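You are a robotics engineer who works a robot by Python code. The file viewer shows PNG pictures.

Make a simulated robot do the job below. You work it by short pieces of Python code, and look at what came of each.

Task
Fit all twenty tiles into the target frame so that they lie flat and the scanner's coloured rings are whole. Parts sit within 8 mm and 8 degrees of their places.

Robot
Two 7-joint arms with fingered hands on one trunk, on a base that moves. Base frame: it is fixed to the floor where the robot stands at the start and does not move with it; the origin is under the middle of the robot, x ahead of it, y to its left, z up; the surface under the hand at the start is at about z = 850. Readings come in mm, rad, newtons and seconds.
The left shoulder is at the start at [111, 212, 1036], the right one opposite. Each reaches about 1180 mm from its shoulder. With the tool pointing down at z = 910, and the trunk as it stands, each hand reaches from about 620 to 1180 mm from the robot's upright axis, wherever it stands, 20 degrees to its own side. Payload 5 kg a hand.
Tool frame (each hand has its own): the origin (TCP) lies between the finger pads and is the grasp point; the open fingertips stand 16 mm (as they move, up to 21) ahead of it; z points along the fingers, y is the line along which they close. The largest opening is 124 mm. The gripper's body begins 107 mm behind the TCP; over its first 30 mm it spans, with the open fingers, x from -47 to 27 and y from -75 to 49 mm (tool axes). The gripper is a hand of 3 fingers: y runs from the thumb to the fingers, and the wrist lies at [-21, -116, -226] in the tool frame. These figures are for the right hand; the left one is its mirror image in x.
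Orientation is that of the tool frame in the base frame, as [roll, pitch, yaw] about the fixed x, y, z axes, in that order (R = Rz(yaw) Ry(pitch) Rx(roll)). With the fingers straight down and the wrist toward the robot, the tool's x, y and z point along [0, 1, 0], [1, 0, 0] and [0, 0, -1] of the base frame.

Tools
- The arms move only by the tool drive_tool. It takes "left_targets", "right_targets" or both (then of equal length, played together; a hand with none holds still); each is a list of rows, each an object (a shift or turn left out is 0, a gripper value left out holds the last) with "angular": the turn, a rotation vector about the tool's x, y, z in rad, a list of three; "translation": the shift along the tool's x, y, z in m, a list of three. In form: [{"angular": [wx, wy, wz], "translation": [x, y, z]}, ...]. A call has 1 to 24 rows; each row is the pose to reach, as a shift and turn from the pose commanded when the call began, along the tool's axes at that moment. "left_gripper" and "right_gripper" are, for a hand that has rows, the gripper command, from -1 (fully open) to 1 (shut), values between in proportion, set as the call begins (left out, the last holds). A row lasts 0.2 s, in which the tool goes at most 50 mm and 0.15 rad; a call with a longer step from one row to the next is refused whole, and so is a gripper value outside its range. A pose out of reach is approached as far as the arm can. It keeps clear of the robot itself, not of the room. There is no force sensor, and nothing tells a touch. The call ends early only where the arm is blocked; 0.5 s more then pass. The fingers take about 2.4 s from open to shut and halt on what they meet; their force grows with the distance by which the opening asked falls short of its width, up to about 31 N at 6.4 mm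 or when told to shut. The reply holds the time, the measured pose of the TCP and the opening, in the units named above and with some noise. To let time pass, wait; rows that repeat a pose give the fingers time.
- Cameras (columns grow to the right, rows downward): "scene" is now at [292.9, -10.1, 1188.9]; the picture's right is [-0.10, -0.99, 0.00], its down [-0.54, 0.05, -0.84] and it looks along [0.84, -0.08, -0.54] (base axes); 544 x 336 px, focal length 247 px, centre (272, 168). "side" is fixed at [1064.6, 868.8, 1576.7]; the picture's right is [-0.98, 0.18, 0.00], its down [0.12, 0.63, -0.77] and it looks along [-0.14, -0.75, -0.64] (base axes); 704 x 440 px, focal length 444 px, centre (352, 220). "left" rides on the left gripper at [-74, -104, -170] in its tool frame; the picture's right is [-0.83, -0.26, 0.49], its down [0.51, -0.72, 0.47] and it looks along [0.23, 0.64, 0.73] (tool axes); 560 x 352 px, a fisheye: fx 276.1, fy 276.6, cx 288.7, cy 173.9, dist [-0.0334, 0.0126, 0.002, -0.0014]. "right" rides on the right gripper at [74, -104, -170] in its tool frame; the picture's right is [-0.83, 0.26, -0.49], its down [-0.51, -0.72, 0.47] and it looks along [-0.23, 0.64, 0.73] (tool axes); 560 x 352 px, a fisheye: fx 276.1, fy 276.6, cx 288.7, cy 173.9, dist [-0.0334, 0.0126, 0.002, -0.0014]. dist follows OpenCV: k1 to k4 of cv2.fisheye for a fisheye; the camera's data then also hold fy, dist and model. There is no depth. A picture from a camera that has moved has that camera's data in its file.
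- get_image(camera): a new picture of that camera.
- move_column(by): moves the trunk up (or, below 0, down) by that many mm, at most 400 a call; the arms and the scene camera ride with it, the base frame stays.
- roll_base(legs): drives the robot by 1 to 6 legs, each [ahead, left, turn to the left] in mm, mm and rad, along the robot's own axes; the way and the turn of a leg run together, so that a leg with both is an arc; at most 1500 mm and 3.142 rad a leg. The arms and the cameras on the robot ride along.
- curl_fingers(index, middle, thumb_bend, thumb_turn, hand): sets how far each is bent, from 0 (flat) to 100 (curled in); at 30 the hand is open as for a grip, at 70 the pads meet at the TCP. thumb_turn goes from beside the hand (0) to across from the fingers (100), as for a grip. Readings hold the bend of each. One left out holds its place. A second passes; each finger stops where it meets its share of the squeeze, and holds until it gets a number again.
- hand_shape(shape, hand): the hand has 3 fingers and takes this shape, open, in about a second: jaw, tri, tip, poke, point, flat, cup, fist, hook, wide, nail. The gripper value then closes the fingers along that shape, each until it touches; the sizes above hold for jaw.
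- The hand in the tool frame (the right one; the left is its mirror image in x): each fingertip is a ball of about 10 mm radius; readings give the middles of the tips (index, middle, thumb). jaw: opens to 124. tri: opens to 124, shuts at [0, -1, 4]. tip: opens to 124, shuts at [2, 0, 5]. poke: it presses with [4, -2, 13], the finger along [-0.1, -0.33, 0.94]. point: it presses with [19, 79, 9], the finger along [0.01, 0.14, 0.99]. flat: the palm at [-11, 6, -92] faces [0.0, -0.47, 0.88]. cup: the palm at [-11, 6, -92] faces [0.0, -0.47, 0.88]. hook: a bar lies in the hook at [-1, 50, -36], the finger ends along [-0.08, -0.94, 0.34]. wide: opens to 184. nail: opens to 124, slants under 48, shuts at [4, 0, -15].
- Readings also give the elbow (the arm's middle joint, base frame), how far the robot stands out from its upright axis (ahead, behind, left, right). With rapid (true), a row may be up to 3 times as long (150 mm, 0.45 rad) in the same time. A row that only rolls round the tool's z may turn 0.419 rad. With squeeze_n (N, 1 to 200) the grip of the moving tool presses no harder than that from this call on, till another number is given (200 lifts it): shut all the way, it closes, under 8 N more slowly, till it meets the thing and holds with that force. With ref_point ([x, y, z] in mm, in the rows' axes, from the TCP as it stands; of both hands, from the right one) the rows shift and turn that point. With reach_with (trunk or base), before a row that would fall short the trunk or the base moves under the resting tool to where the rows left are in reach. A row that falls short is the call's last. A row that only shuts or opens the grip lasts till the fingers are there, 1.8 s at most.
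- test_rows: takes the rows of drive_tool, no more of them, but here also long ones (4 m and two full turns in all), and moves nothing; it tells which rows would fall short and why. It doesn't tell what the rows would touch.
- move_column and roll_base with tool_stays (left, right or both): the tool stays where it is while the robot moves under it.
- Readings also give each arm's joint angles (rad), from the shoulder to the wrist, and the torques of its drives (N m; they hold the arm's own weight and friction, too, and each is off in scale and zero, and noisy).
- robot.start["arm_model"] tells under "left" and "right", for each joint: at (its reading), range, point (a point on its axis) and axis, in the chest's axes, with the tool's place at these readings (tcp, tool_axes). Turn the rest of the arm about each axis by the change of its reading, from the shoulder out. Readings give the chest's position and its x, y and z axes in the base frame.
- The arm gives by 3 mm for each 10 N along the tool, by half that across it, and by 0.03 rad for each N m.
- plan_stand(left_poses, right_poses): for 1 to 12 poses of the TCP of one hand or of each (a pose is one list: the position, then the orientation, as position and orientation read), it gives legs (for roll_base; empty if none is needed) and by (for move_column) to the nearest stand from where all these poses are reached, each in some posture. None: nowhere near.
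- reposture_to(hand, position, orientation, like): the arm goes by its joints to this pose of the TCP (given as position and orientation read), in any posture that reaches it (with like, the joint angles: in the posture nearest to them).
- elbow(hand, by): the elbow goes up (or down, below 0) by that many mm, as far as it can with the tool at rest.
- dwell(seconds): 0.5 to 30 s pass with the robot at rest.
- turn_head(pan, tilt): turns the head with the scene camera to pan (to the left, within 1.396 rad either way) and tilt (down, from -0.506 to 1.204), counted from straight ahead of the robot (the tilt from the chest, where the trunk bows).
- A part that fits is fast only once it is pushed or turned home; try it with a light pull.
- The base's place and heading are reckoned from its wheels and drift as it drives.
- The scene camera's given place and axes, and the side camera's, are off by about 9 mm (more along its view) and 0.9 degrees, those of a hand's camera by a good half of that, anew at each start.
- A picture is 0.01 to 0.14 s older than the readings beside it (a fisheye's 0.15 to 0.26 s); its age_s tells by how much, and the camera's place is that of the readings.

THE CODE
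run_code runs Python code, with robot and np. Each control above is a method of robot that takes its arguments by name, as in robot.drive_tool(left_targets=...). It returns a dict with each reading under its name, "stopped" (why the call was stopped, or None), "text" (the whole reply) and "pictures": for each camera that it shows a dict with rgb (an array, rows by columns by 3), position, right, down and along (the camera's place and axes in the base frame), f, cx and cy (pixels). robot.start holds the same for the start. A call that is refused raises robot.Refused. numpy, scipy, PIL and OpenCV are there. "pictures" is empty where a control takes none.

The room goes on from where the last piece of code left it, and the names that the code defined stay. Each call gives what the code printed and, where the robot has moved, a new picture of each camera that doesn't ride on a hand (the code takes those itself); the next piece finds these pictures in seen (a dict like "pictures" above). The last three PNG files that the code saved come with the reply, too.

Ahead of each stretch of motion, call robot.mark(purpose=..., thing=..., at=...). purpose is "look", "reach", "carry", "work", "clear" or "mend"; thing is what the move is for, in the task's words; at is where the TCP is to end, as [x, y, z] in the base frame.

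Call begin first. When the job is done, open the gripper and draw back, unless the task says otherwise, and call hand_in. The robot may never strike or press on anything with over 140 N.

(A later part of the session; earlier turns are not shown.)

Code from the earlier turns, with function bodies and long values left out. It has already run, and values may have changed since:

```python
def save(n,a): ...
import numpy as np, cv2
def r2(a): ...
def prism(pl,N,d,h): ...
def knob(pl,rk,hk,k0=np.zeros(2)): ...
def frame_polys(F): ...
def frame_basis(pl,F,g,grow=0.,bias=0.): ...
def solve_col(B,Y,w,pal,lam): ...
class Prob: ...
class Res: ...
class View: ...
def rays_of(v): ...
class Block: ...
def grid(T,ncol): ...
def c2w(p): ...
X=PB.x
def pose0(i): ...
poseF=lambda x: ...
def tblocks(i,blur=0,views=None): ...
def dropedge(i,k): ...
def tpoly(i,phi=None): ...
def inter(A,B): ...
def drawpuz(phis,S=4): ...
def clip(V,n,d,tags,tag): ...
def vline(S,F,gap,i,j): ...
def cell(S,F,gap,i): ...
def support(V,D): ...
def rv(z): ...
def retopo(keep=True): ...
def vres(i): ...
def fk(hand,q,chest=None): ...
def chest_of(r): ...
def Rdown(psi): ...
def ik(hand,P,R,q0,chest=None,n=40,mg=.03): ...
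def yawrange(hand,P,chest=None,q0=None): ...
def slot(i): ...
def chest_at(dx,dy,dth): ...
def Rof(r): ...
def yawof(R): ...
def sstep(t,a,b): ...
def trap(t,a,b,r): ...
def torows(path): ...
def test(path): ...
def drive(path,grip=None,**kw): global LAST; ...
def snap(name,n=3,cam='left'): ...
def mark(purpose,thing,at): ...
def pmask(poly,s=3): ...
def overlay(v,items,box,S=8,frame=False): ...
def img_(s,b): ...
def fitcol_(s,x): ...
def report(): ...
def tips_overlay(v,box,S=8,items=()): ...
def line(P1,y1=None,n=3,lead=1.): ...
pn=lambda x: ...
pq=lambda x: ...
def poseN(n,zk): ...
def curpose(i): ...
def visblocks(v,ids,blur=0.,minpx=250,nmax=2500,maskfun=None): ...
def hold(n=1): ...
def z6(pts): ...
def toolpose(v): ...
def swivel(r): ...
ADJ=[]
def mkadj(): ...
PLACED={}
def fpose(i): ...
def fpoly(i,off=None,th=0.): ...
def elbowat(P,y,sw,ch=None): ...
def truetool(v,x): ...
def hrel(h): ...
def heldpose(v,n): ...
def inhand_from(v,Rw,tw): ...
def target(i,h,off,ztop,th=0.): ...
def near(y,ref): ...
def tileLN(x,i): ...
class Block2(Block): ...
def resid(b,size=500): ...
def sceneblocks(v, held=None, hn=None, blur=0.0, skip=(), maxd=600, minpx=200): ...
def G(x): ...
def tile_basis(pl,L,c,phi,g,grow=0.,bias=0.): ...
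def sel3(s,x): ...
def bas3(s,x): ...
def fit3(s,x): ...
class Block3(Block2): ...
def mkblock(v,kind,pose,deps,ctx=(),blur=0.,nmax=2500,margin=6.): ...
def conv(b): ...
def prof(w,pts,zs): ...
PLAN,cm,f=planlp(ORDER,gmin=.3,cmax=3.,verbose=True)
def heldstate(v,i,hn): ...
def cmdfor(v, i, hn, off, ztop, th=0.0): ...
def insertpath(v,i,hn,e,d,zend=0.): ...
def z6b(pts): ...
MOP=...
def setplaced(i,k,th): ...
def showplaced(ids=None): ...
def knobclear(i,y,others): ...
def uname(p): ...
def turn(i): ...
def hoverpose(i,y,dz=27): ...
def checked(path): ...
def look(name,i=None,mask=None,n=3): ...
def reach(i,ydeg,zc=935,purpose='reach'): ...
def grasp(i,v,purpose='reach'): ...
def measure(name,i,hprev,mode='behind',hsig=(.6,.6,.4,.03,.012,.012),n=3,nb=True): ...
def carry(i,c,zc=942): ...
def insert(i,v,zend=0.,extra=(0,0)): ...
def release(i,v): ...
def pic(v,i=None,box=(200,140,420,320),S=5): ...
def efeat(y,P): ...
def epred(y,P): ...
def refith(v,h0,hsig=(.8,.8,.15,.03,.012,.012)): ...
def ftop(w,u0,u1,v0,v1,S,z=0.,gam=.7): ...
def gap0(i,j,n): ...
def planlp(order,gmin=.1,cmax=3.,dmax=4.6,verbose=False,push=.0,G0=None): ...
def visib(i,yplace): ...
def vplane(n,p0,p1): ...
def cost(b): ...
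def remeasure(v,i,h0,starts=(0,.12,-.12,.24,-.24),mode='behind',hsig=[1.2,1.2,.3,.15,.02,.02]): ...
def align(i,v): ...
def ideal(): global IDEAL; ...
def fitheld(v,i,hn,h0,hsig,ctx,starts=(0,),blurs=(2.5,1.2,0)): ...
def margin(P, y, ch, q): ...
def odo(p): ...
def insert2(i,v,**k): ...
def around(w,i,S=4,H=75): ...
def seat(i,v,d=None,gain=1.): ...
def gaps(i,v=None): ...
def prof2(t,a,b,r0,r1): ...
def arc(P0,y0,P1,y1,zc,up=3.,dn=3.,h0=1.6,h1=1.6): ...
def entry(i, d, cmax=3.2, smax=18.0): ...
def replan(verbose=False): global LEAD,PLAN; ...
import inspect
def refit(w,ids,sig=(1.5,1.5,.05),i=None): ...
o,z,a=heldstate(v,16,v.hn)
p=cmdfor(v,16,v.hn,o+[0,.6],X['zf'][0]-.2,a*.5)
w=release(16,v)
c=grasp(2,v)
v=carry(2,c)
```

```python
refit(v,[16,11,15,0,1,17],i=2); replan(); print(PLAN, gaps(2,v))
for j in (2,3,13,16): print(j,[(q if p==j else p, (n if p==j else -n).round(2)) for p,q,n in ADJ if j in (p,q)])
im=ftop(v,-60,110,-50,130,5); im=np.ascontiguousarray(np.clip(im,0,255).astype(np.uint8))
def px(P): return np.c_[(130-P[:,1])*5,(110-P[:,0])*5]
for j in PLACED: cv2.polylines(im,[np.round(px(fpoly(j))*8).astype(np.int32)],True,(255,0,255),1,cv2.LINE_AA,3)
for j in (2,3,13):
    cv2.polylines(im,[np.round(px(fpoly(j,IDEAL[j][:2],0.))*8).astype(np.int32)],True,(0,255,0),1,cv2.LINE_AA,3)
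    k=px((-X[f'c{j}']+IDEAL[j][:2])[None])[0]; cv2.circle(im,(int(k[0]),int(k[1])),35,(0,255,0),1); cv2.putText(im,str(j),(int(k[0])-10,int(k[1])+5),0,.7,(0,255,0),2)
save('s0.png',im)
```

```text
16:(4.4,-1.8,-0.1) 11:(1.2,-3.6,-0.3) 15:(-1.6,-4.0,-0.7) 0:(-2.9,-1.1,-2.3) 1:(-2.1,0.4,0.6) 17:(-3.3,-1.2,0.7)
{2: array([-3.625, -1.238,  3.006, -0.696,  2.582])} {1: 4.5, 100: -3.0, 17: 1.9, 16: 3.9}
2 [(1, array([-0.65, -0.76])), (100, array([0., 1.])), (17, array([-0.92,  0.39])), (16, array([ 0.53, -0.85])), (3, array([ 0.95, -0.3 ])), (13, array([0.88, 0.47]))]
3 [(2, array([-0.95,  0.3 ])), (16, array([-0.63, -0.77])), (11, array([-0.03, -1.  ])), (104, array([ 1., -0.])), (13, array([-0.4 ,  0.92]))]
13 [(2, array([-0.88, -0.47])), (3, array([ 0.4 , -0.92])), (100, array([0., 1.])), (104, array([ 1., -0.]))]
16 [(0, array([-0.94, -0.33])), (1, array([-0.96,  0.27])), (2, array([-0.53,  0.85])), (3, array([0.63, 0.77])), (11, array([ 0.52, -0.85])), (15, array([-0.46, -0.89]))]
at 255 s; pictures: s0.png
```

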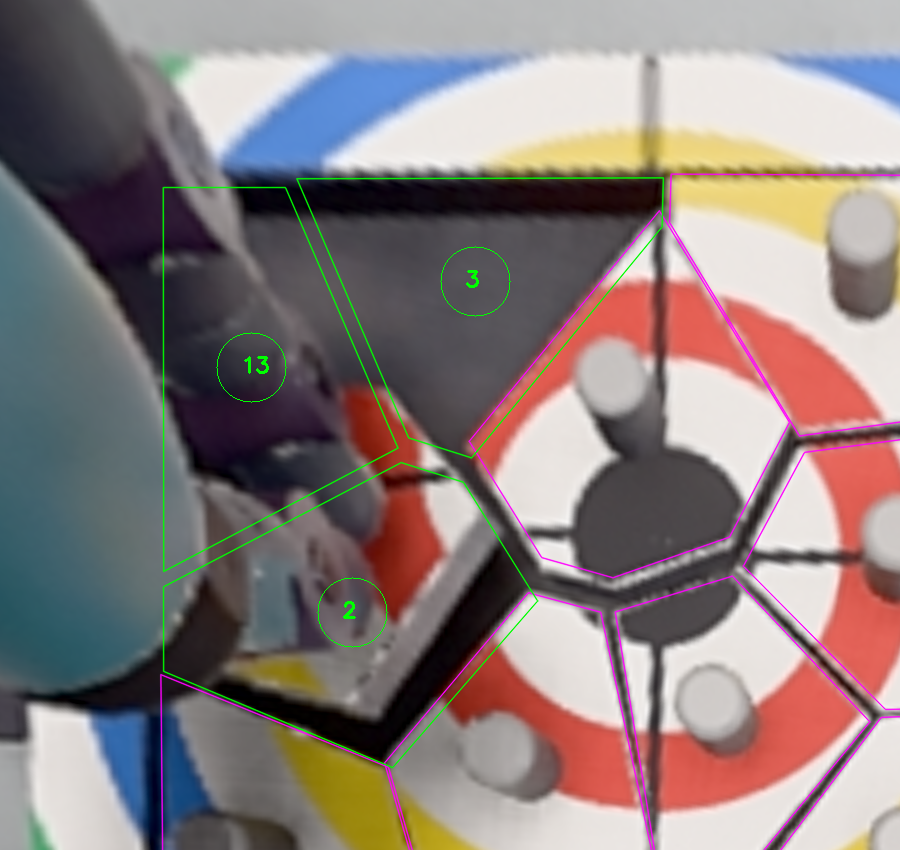

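```python
v=align(2,v); save('s1.png',pic(v,2,S=4)); print(gaps(2,v))
```

```text
t=255.6 rows=3 at [786.1 338.8 900.5] yaw 0.9 err [ 0.   2.5 -1.5] [-0.001 -0.001 -0.001] open 0.0
  tips [[-8.2, 1.5, 2.8], [15.9, 13.6, 6.0], [0.1, -9.8, 3.7]] plan [-3.6 -1.2  3.  -0.7  2.6]
al2 off [ 4.02 -2.27] ztop 879.8 yaw 0.6 | h [ 6.763  2.682 19.139 -0.208  0.016 -0.029] sd yaw 0.22 rms 13.5 
   true-cmd [-0.2  3.4 -1.6] true-read [-0.2  0.9 -0. ] F:10 0:11 1:11 4:9 5:8 6:10 7:10 8:10 9:10 10:9 11:9 12:9 14:11 15:11 16:11 17:12 18:9 19:10
{1: 1.9, 100: 3.1, 17: 7.4, 16: 0.7}
at 256 s; pictures: scene, side, s1.png
```

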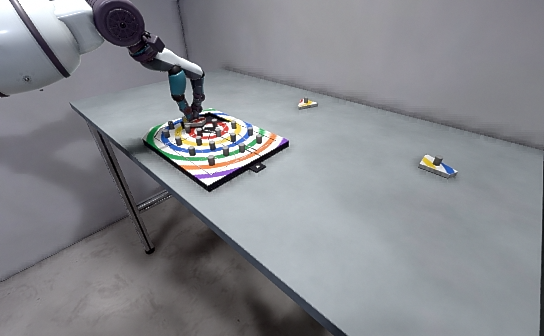

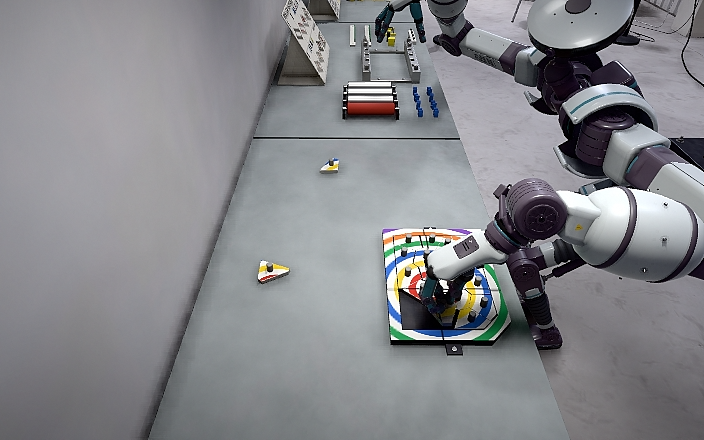

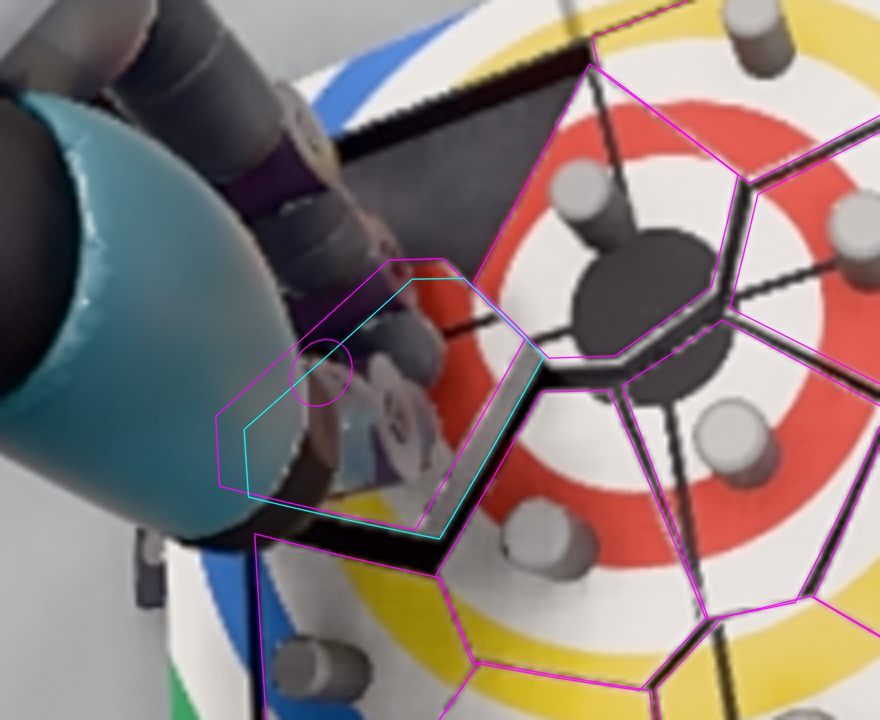

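```python
v=insert2(2,v,extra=(0,.2)); print(gaps(2,v)); save('s0.png',around(v,2))
```

```text
plan [-3.6 -1.2  3.3 -0.7  2.6] 2.59
t=257.5 rows=7 at [778.  341.5 885.2] yaw 0.3 err [0.3 2.4 0.5] [-0.002 -0.004  0.001] open 0.0
  tips [[-8.3, 1.0, 2.7], [15.9, 13.6, 6.0], [0.2, -9.0, 3.6]]
dn2 off [-4.02 -1.28] ztop 865.74 yaw 0.49 | h [ 6.743  2.744 18.928 -0.183 -0.007 -0.013] sd yaw 0.28 rms 15.1 
   true-cmd [-0.1  3.3 -0.5] true-read [-0.3  0.8 -1. ] F:10 0:13 1:13 4:9 5:8 6:10 7:10 8:10 9:10 10:9 11:9 12:9 14:11 15:11 16:11 17:13 18:9 19:10
  -> off [-3.7 -1.2] z 1.3 yaw -0.0 h [ 6.815  3.04  18.927 -0.192 -0.003 -0.01 ] torque change [-2.4  1.4 -0.2  0.6  0.5 -0.5  0.1]
5:(-1.2,-0.7,-0.2) 9:(-1.3,-1.5,-0.3) 18:(-1.7,-1.2,0.1) 10:(-2.5,-1.1,0.1) 12:(0.9,-0.9,0.5) 7:(-1.5,-1.8,-0.7) 4:(1.2,-2.2,0.2) 8:(-0.3,-2.9,0.3) 19:(-2.0,-2.7,0.2) 6:(-1.3,-2.6,0.0) 14:(-1.1,-1.7,-0.8) 17:(-2.7,-1.0,0.2) 1:(-2.6,-2.0,0.2) 0:(-2.4,-1.9,-0.5) 15:(-1.3,-3.8,-0.8) 11:(1.6,-3.5,-0.5) 16:(4.6,-1.7,-0.2)
{1: 0.1, 100: 2.0, 17: -0.2, 16: 5.8}
at 257 s; pictures: scene, side, s0.png
```

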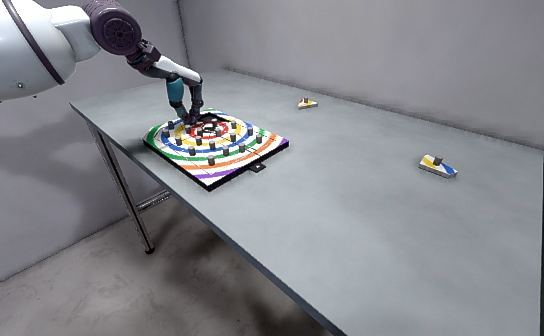

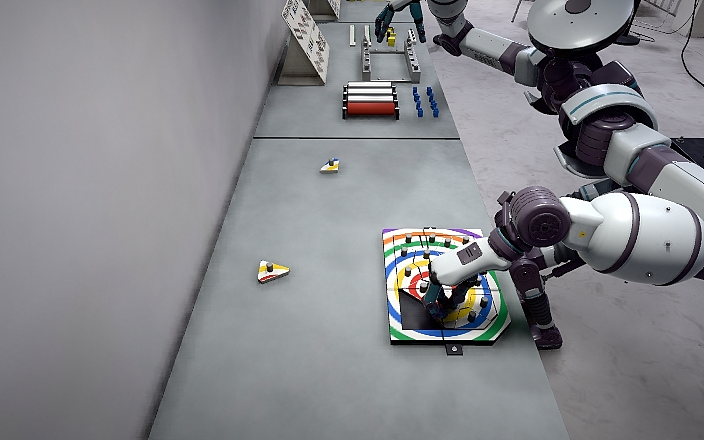

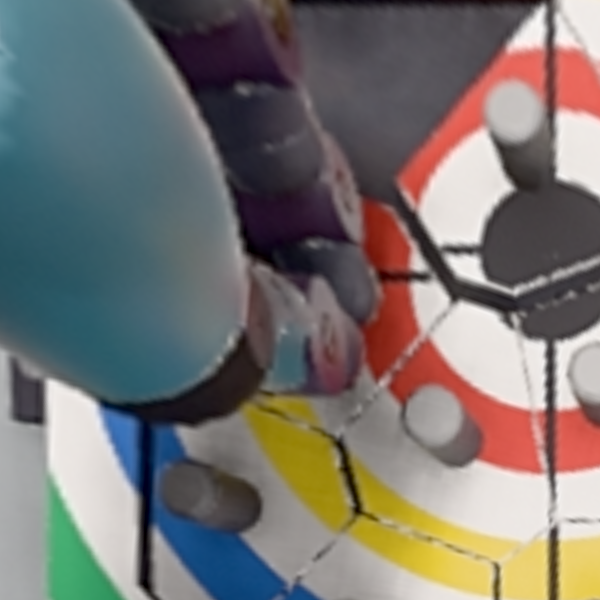

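```python
w=release(2,v); refit(w,[2,16,1,17]); save('s0.png',around(w,2)); replan(); print(PLAN)
def knob_now(j): return curpose(j)(X)[1][:2]
def knobclear2(i,y,off):
    k=slot(i)+r2(X['Fp'][2])@np.array(off); tips=np.array([[-8.8,19.7],[16.1,20.2],[.6,-21.6],[-9,30],[16,30]])-[3.8,1.6]; W=k+tips@Rdown(y)[:2,:2].T
    D=np.linalg.norm(W[:,None]-np.array([knob_now(j) for j in PLACED])[None],axis=2)-17; D[3:]+=5; return D.min()
print(np.degrees(turn(3)),np.degrees(turn(13)))
for yd in range(45,110,10): print(yd, round(knobclear2(3,np.radians(yd),IDEAL[3][:2]),1))
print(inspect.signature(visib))
```

```text
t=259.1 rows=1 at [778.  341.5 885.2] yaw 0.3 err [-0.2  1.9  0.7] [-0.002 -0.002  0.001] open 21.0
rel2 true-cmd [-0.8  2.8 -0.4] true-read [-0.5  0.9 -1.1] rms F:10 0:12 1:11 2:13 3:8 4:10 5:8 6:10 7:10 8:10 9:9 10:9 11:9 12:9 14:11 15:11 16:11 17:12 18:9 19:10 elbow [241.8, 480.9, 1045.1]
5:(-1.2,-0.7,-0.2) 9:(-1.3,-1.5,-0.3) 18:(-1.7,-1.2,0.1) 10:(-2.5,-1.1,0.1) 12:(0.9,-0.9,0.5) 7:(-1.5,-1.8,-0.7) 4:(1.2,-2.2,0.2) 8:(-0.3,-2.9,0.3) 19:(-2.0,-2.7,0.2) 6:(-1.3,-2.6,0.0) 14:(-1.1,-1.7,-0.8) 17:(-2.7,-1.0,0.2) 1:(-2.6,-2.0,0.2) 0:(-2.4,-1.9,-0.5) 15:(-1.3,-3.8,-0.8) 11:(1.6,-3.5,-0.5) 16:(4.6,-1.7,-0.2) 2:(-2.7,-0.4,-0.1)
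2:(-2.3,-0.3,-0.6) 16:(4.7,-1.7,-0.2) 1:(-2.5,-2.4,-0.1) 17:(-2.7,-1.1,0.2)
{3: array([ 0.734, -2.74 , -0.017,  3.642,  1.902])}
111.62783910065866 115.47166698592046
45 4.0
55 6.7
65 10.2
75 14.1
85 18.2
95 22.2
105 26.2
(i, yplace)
at 259 s; pictures: scene, side, s0.png
```

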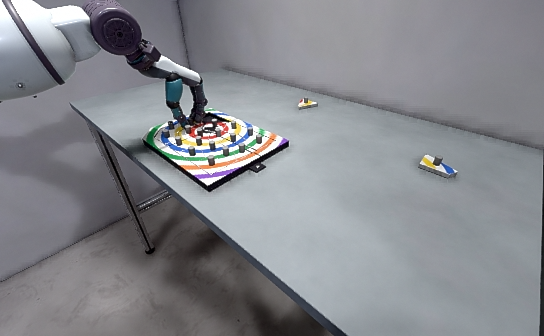

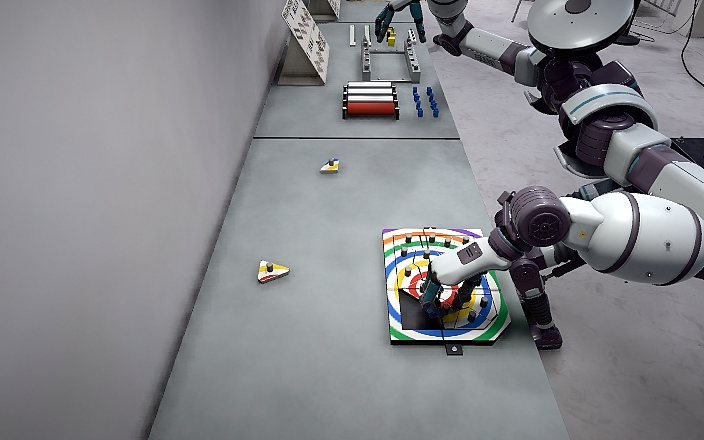

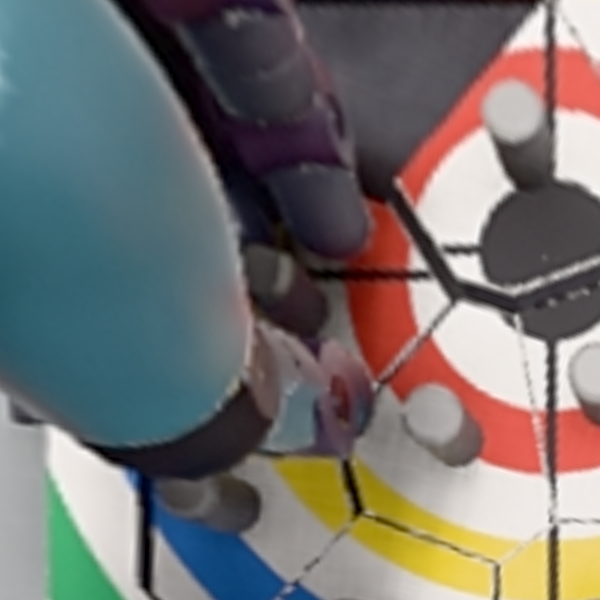

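```python
print([(yd,visib(3,np.radians(yd))) for yd in (60,67,75,85)])
v=reach(3,-42); c=grasp(3,v); v=carry(3,c); showplaced(); print(gaps(3,v)); save('s1.png',pic(v,3,S=3))
```

```text
[(60, np.float64(0.6652762427583475)), (67, np.float64(0.6073909687314432)), (75, np.float64(0.47125287004928545)), (85, np.float64(0.36000476630517586))]
t=262.7 rows=16 at [1116.2  162.3  906.7] yaw -42.0 err [-0.2  2.5  0.4] [ 0.001 -0.002  0.005] open 20.9
hov3 true-cmd [-1.6  4.  -0.6] true-read [-1.4  1.5 -1.1] rms 3:9 elbow [623.2, 307.1, 1014.7]
t=264.0 rows=5 at [1116.5  160.2  879.5] yaw -42.0 err [-1.4  1.7 -0.4] [ 0.001 -0.002  0.005] open 20.9
pre3 true-cmd [-0.9  3.6  0.5] true-read [0.5 1.9 1. ] rms 3:10 elbow [617.6, 310.8, 1001.7]
  knob in tool [ 3.5  0.7 21.5]
t=265.8 rows=4 at [1116.5  160.2  879.5] yaw -42.0 err [-1.4  1.4 -0.1] [ 0.    -0.003  0.005] open 3.4
  tips [[-9.3, 5.8, 3.6], [16.7, 12.4, 5.1], [-0.8, -11.9, 3.1]]
  in hand [ 5.79   1.273 21.54  -1.392  0.009  0.007] sd [0.108 0.14  0.1   0.004 0.007 0.007] turned 0.7 rms 11.6
  plan [ 0.7 -2.7 -0.   3.6  1.9] least clearance to come 1.9
t=269.9 rows=20 at [849.3 313.6 904.8] yaw 69.0 err [-0.2  3.1  0.9] [ 0.005  0.002 -0.002] open 2.7
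  tips [[-7.7, 4.8, 5.4], [16.7, 12.4, 5.1], [-0.1, -11.4, 3.3]] elbow [431.0, 446.3, 1021.4]
ov3 off [-1.32  5.03] ztop 882.08 yaw 1.85 | h [ 6.903  0.947 21.593 -1.359  0.036  0.01 ] sd yaw 0.11 rms 17.2 
   true-cmd [-2.3  5.8 -1.1] true-read [-2.1  2.7 -2. ] F:10 0:13 1:13 2:13 6:15 11:12 14:13 15:14 16:16 17:10
5:(-1.2,-0.7,-0.2) 9:(-1.3,-1.5,-0.3) 18:(-1.7,-1.2,0.1) 10:(-2.5,-1.1,0.1) 12:(0.9,-0.9,0.5) 7:(-1.5,-1.8,-0.7) 4:(1.2,-2.2,0.2) 8:(-0.3,-2.9,0.3) 19:(-2.0,-2.7,0.2) 6:(-1.4,-2.9,0.2) 14:(-1.3,-1.8,-0.3) 17:(-3.2,-1.1,0.3) 1:(-2.6,-2.3,-0.1) 0:(-2.7,-2.2,-0.4) 15:(-1.4,-3.8,-0.8) 11:(1.1,-3.4,-0.3) 16:(4.5,-1.8,-0.0) 2:(-3.7,-0.7,-0.2)
{2: 1.4, 16: 1.6, 11: 9.8, 104: 1.0}
at 270 s; pictures: scene, side, s1.png
```

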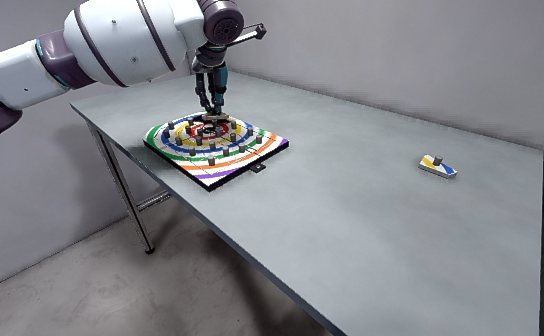

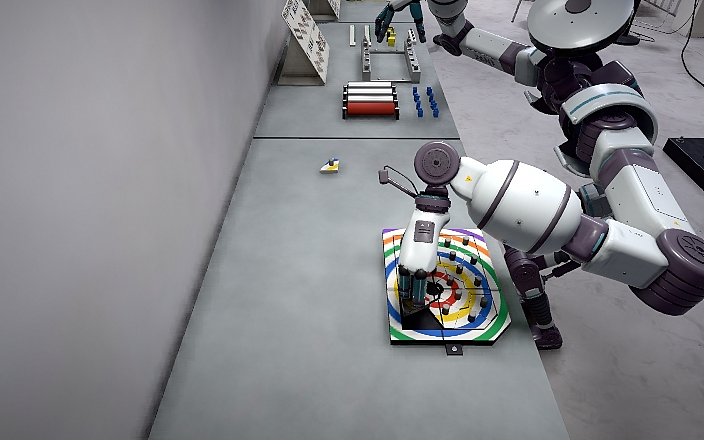

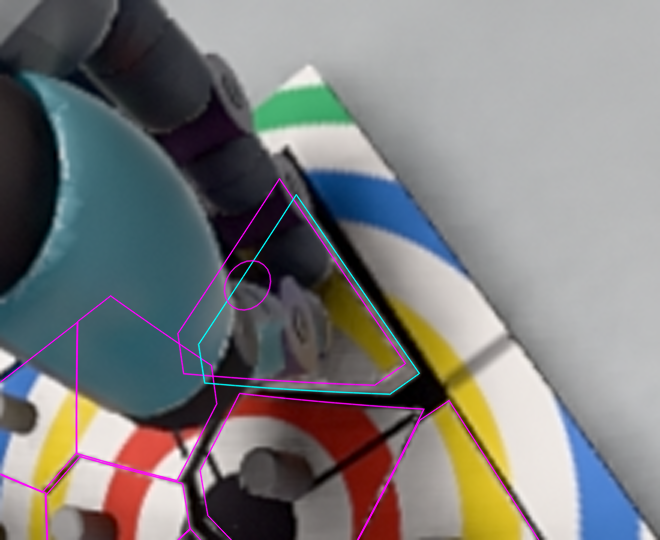

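```python
v=insert2(3,v,extra=(-.2,-.4),zend=-.4); print(gaps(3,v)); save('s0.png',around(v,3))
```

```text
plan [ 0.7 -2.7 -0.5  4.4  2.4] 2.41
t=272.0 rows=9 at [849.5 304.2 886.8] yaw 67.1 err [-2.3  2.6  0.9] [0.006 0.002 0.005] open 2.7
  tips [[-9.0, 5.8, 4.2], [16.7, 12.4, 5.1], [-0.1, -10.9, 2.5]]
dn3 off [-0.51 -3.46] ztop 865.3 yaw 2.43 | h [ 7.043  0.728 21.719 -1.326  0.002 -0.004] sd yaw 0.32 rms 19.9 
   true-cmd [-3.1  6.6  0.2] true-read [-0.8  4.  -0.7] F:10 0:14 1:12 2:13 4:11 6:14 11:11 14:14 15:17 16:19 17:10
  -> off [-0.6 -3.6] z 0.8 yaw 2.6 h [ 7.07   0.624 21.723 -1.323  0.002 -0.003] torque change [-0.2 -2.1 -0.7  0.8  0.5  0.4  0.1]
5:(-1.2,-0.7,-0.2) 9:(-1.3,-1.5,-0.3) 18:(-1.7,-1.2,0.1) 10:(-2.5,-1.1,0.1) 12:(0.9,-0.9,0.5) 7:(-1.5,-1.8,-0.7) 4:(1.0,-2.6,0.3) 8:(-0.3,-2.9,0.3) 19:(-2.0,-2.7,0.2) 6:(-1.7,-2.8,0.2) 14:(-1.4,-1.7,-0.1) 17:(-3.4,-1.0,0.4) 1:(-2.7,-2.1,-0.1) 0:(-2.9,-2.1,-0.7) 15:(-1.5,-3.6,-0.6) 11:(1.3,-3.7,-0.1) 16:(1.3,-4.0,1.6) 2:(-4.3,-0.5,0.4)
{2: 5.2, 16: -2.2, 11: 1.6, 104: -0.2}
at 272 s; pictures: scene, side, s0.png
```

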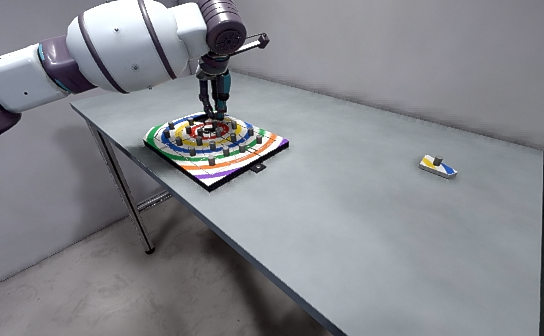

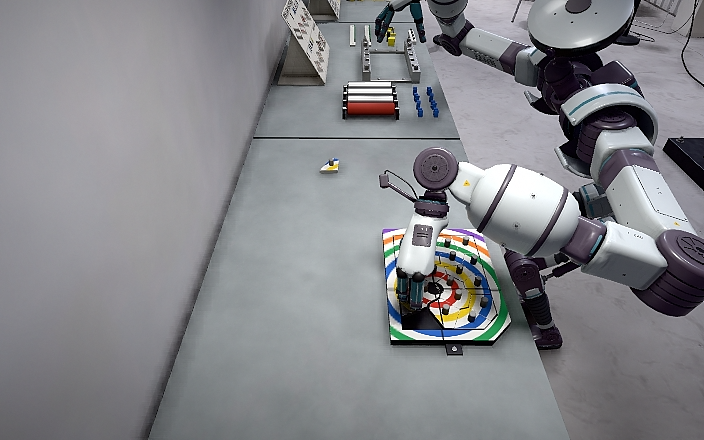

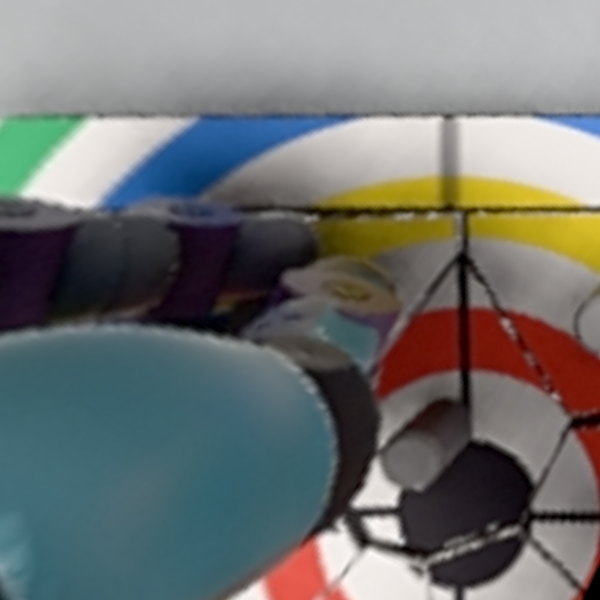

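```python
w=release(3,v); refit(w,[3,16,2,11]); save('s0.png',around(w,3)); replan(); print(PLAN, gaps(3))
for yd in range(0,110,10): print(yd, round(knobclear2(13,np.radians(yd),IDEAL[13][:2]),1), round(visib(13,np.radians(yd)),2))
```

```text
t=273.4 rows=1 at [849.5 304.2 886.8] yaw 67.1 err [-0.7  1.6  0.2] [0.005 0.001 0.005] open 19.1
rel3 true-cmd [-2.6  4.8  0.1] true-read [-2.   3.2 -0.1] rms F:10 0:14 1:12 2:13 3:22 4:11 6:14 11:13 14:14 15:16 16:15 17:11 elbow [431.8, 445.7, 1018.7]
5:(-1.2,-0.7,-0.2) 9:(-1.3,-1.5,-0.3) 18:(-1.7,-1.2,0.1) 10:(-2.5,-1.1,0.1) 12:(0.9,-0.9,0.5) 7:(-1.5,-1.8,-0.7) 4:(1.0,-2.6,0.3) 8:(-0.3,-2.9,0.3) 19:(-2.0,-2.7,0.2) 6:(-1.7,-2.8,0.2) 14:(-1.4,-1.7,-0.1) 17:(-3.4,-1.0,0.4) 1:(-2.7,-2.1,-0.1) 0:(-2.9,-2.1,-0.7) 15:(-1.5,-3.6,-0.6) 11:(1.3,-3.7,-0.1) 16:(1.3,-4.0,1.6) 2:(-4.3,-0.5,0.4) 3:(0.6,-3.1,1.1)
3:(1.1,-3.2,-0.2) 16:(1.3,-4.1,1.8) 2:(-4.3,-0.4,-0.2) 11:(1.3,-3.7,0.3)
{13: array([-1.371, -1.274, -1.43 , -1.332,  3.121])} {2: 6.9, 16: 0.2, 11: 1.2, 104: -0.2}
0 13.0 0.39
10 13.3 0.33
20 14.8 0.32
30 17.3 0.36
40 20.5 0.36
50 18.2 0.35
60 14.5 0.36
70 11.5 0.36
80 9.2 0.38
90 8.2 0.39
100 8.5 0.76
at 273 s; pictures: scene, side, s0.png
```

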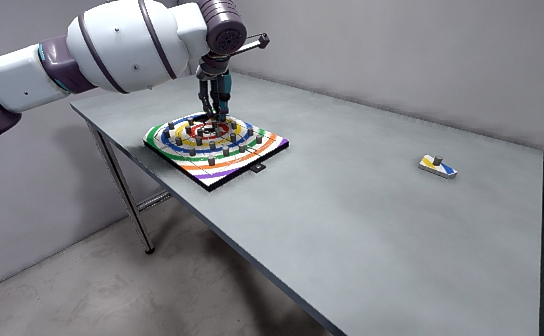

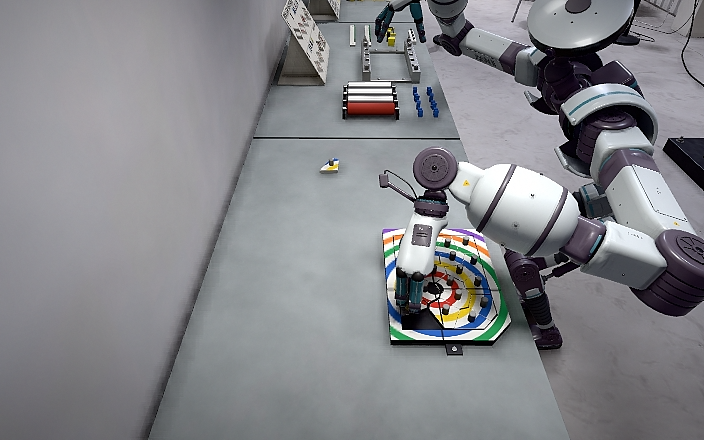

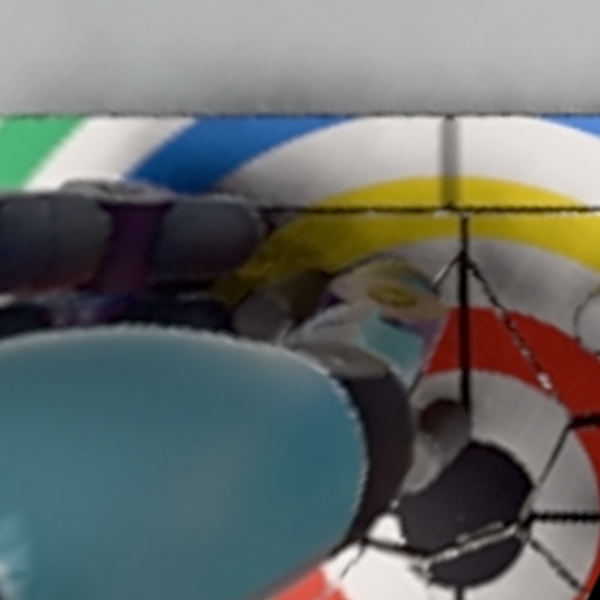

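```python
v=reach(13,-75); c=grasp(13,v); v=carry(13,c); showplaced(); print(gaps(13,v)); save('s1.png',pic(v,13,S=4))
```

```text
t=278.1 rows=23 at [ 921.7 -231.5  906.5] yaw -75.0 err [-0.5 -1.2  0.1] [-0.001 -0.006  0.003] open 19.5
hov13 true-cmd [-2.8  0.4  1.3] true-read [-2.3  1.6  1.2] rms 13:9 elbow [674.2, 229.6, 998.4]
t=279.2 rows=5 at [ 921.7 -231.1  877.6] yaw -75.0 err [-0.3  0.1  1. ] [-0.001 -0.006  0.005] open 19.5
pre13 true-cmd [-3.   1.8  5. ] true-read [-2.7  1.8  4. ] rms 13:11 elbow [669.4, 235.9, 984.4]
  knob in tool [ 3.6  2.7 24. ]
t=280.5 rows=4 at [ 921.8 -232.1  875.2] yaw -75.0 err [-0.6  0.7  3.2] [ 0.001 -0.005  0.003] open 6.5
  tips [[-8.4, 14.5, 5.4], [16.1, 15.5, 5.1], [-0.2, -10.1, 3.8]]
  in hand [ 4.793  6.062 23.535 -0.9   -0.022 -0.01 ] sd [0.075 0.099 0.098 0.003 0.006 0.006] turned 0.1 rms 10.6
  plan [-1.4 -1.3 -1.4 -1.3  3.1] least clearance to come 3.12
t=284.8 rows=21 at [833.2 350.5 906.9] yaw 40.8 err [-1.5  3.2  1.7] [-0.002  0.002 -0.003] open 6.0
  tips [[-9.1, 13.2, 3.9], [14.4, 14.6, 4.8], [-1.0, -8.3, 3.2]] elbow [340.2, 472.2, 1036.6]
ov13 off [-3.39  1.87] ztop 882.78 yaw 2.56 | h [ 6.212  7.488 23.29  -0.854 -0.    -0.01 ] sd yaw 0.32 rms 17.8 
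   true-cmd [-3.3  5.5 -0.8] true-read [-1.8  2.3 -2.5] F:9 0:14 1:17 2:15 3:10 4:9 8:10 11:10 15:12 16:12 17:14
5:(-1.2,-0.7,-0.2) 9:(-1.3,-1.5,-0.3) 18:(-1.7,-1.2,0.1) 10:(-2.5,-1.1,0.1) 12:(0.9,-0.9,0.5) 7:(-1.5,-1.8,-0.7) 4:(1.2,-2.5,0.2) 8:(-1.0,-3.3,0.6) 19:(-2.0,-2.7,0.2) 6:(-1.7,-2.8,0.2) 14:(-1.4,-1.7,-0.1) 17:(-3.2,-1.1,0.3) 1:(-2.8,-2.3,-0.3) 0:(-3.1,-2.3,-1.0) 15:(-1.6,-3.8,-0.8) 11:(1.3,-3.8,0.0) 16:(1.5,-4.1,1.6) 2:(-4.1,-0.8,0.2) 3:(1.2,-3.2,0.1)
{2: 1.5, 3: 6.2, 100: -2.7, 104: 3.8}
at 285 s; pictures: scene, side, s1.png
```

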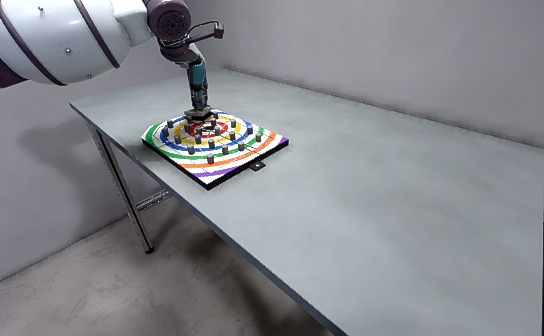

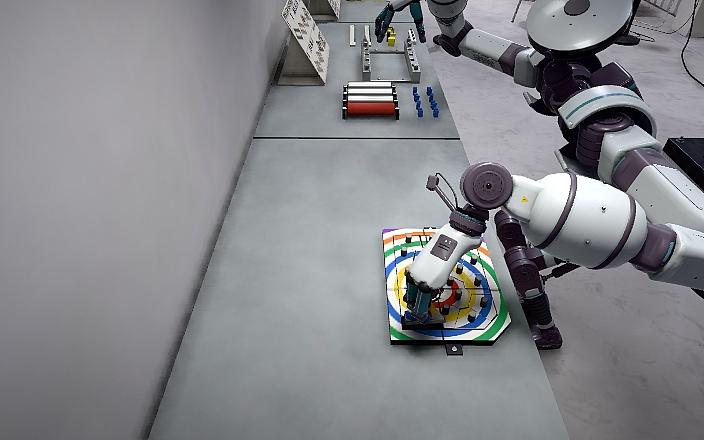

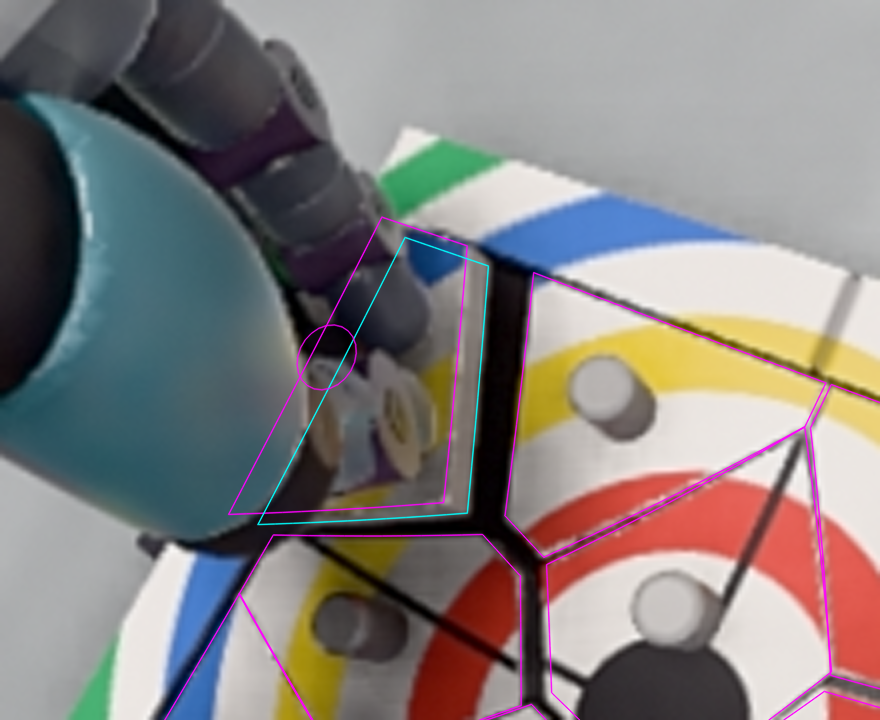

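```python
v=align(13,v); save('s1.png',pic(v,13,S=4)); print(gaps(13,v))
```

```text
t=285.5 rows=3 at [834.1 347.  904. ] yaw 38.2 err [-2.4  1.9  2.1] [-0.003  0.     0.003] open 6.0
  tips [[-9.1, 13.2, 3.9], [14.4, 14.6, 4.8], [-1.0, -8.3, 3.2]] plan [-1.4 -1.3 -1.5 -1.4  3.2]
al13 off [-1.12 -1.88] ztop 881.92 yaw 1.44 | h [ 6.188  7.364 23.118 -0.849  0.009  0.   ] sd yaw 0.33 rms 17.6 
   true-cmd [-2.8  5.   1. ] true-read [-0.4  3.1 -1. ] F:9 0:14 1:16 2:16 3:11 4:10 8:10 11:10 12:10 15:12 16:12 17:13
{2: 2.4, 3: 2.5, 100: 1.8, 104: 1.7}
at 286 s; pictures: scene, side, s1.png
```

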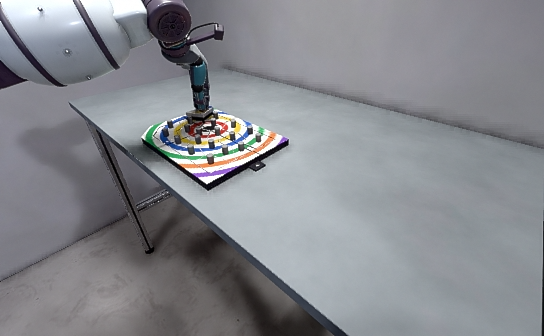

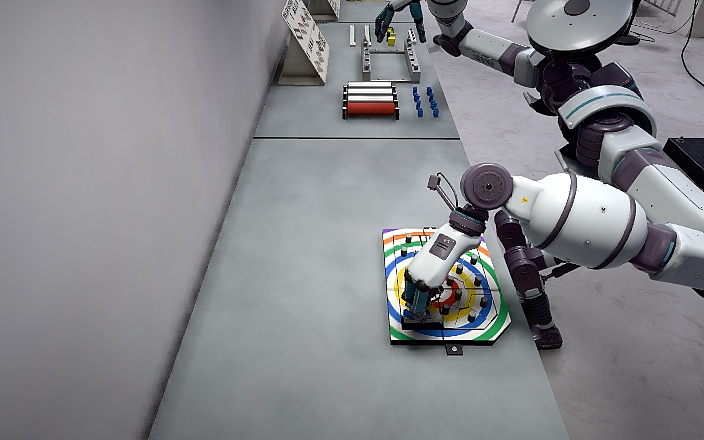

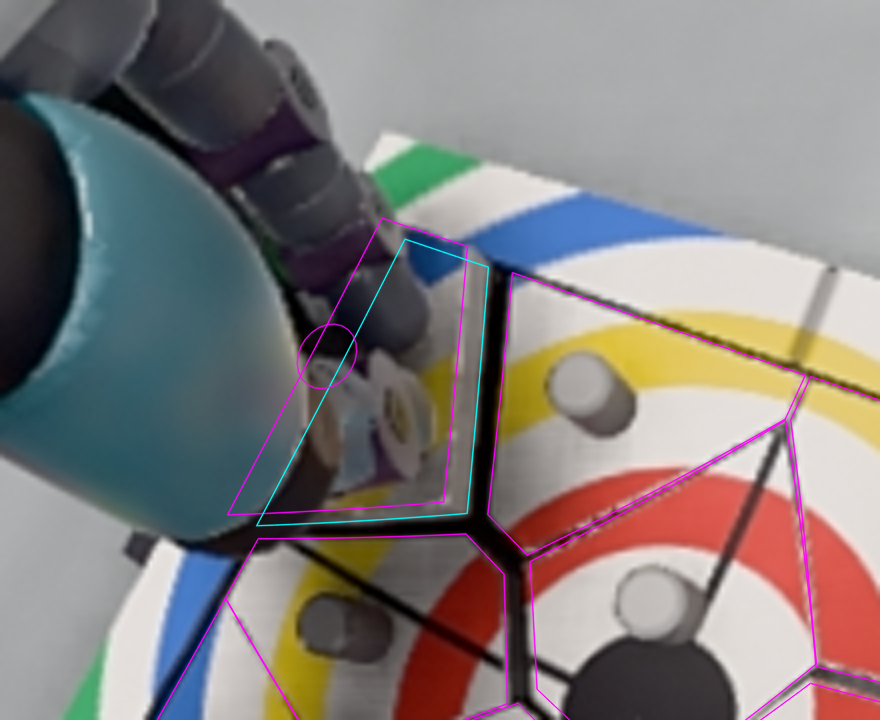

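```python
o,z,a=heldstate(v,13,v.hn); zf=X['zf'][0]; d=np.array([-1.2,-1.5])
path=[cmdfor(v,13,v.hn,d,zz) for zz in (zf+14,zf+9,zf+4,zf+.8,zf-.6,zf-.6)]
mark('carry','tile 13 down into its place',path[-1][0]); r=drive(path); print(r['left_fingertips'])
v=measure('dn13',13,v.hn,'level'); print(gaps(13,v)); showplaced(); save('s0.png',around(v,13)); save('s1.png',pic(v,13,S=4))
```

```text
t=286.8 rows=6 at [833.8 347.5 886. ] yaw 36.8 err [-2.1  1.3  1.6] [-0.002 -0.001  0.002] open 6.0
[[-9.1, 13.2, 3.9], [14.4, 14.6, 4.8], [-1.0, -8.3, 3.2]]
dn13 off [-0.88 -2.62] ztop 863.1 yaw -0.09 | h [ 5.633  7.107 23.294 -0.835  0.    -0.002] sd yaw 0.29 rms 19.9 
   true-cmd [-2.9  4.5  0.5] true-read [-0.8  3.2 -1.2] F:10 0:14 1:17 2:15 3:11 4:9 8:10 11:10 15:12 16:12 17:14
{2: 3.0, 3: 2.0, 100: 3.4, 104: 1.5}
5:(-1.2,-0.7,-0.2) 9:(-1.3,-1.5,-0.3) 18:(-1.7,-1.2,0.1) 10:(-2.5,-1.1,0.1) 12:(0.7,-0.9,0.1) 7:(-1.5,-1.8,-0.7) 4:(1.2,-2.6,0.2) 8:(-1.0,-3.3,0.7) 19:(-2.0,-2.7,0.2) 6:(-1.7,-2.8,0.2) 14:(-1.4,-1.7,-0.1) 17:(-3.3,-1.2,0.3) 1:(-3.0,-2.5,-0.2) 0:(-3.2,-2.3,-0.8) 15:(-1.7,-3.9,-0.8) 11:(1.4,-3.8,-0.1) 16:(1.5,-4.0,1.2) 2:(-4.0,-0.9,0.0) 3:(1.3,-3.0,0.2)
at 287 s; pictures: scene, side, s0.png, s1.png
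```

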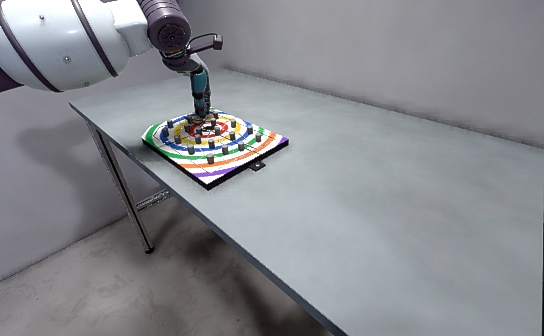

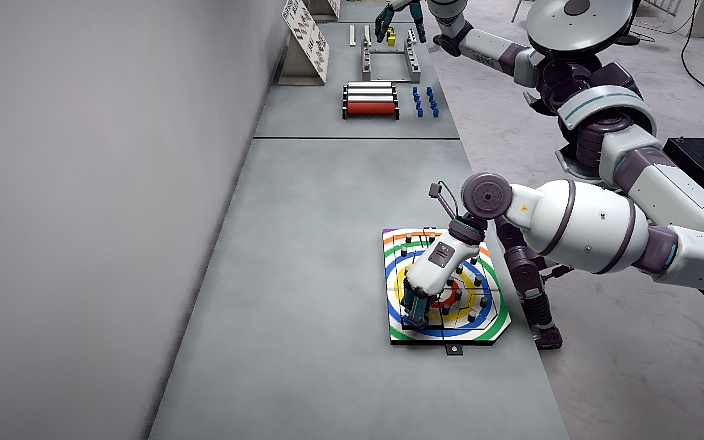

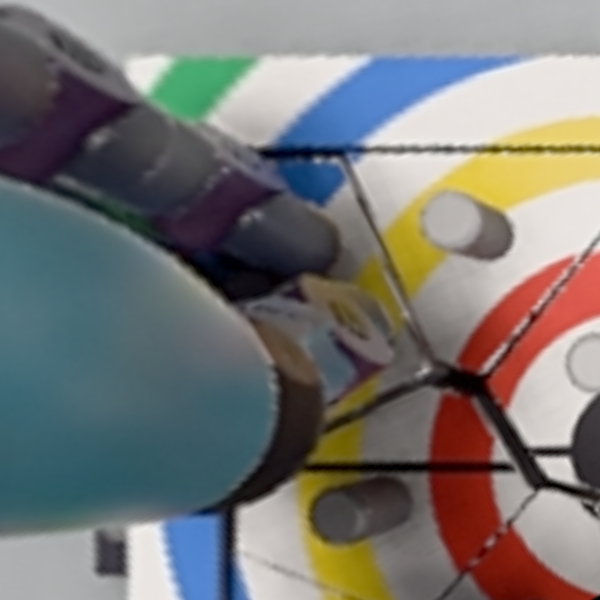

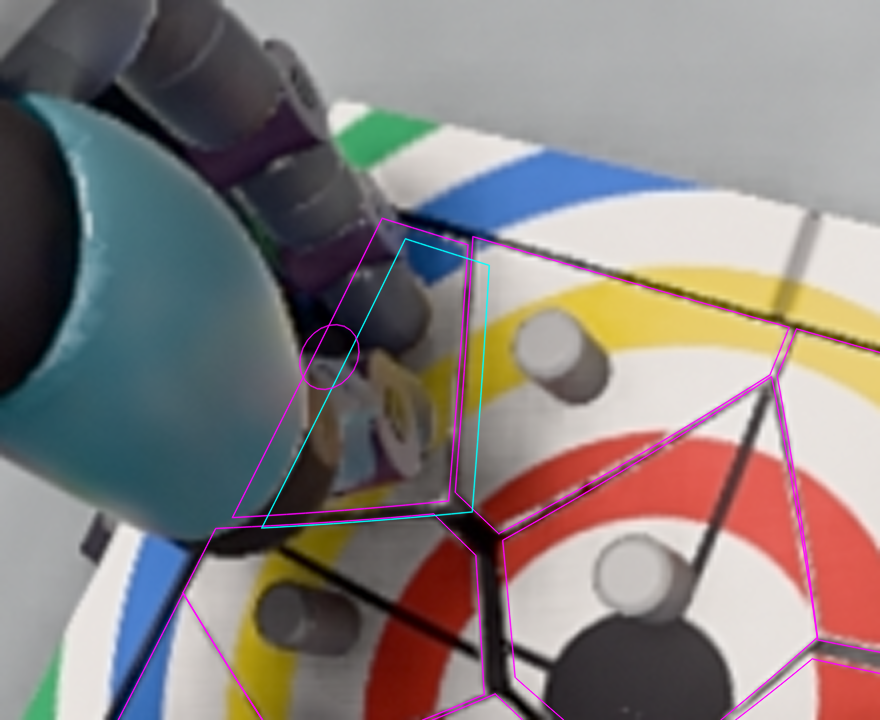

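```python
w=release(13,v); refit(w,[13,3,2]); save('s0.png',around(w,13))
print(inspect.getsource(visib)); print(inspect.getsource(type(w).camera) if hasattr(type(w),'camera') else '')
save('s1.png',np.where(MOP[...,None],w.raw,w.raw*.35))
```

```text
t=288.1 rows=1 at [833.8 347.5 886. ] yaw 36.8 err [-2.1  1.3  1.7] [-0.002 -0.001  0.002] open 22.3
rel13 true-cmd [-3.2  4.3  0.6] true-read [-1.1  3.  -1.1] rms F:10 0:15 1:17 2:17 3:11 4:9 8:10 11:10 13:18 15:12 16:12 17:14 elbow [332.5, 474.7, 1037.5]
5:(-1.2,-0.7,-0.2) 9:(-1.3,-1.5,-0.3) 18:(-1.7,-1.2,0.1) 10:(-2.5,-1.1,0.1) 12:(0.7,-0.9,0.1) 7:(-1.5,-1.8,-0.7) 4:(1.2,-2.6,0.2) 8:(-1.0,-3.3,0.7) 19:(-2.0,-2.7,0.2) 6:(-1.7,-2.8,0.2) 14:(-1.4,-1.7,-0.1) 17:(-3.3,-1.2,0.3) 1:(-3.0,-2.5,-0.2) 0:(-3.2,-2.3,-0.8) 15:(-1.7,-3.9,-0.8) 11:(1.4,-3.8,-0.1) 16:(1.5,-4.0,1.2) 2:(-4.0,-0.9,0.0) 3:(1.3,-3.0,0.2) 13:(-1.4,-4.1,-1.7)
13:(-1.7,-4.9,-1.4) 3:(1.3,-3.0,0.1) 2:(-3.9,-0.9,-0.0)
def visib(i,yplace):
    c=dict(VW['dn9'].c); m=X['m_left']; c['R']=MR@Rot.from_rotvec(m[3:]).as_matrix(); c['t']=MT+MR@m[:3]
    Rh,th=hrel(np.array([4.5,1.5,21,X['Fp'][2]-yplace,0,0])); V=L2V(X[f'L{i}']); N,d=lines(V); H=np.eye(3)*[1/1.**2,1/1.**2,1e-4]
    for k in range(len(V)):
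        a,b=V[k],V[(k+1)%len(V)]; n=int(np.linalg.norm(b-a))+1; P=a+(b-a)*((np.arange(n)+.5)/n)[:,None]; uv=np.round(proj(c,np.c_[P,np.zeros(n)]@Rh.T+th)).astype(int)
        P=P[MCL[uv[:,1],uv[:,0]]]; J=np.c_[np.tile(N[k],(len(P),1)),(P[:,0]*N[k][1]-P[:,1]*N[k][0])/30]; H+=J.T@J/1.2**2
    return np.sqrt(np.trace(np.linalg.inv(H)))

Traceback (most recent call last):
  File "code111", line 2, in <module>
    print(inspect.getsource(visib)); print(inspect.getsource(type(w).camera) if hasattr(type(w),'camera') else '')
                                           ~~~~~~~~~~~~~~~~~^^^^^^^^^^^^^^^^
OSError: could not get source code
at 288 s; pictures: scene, side, s0.png
```

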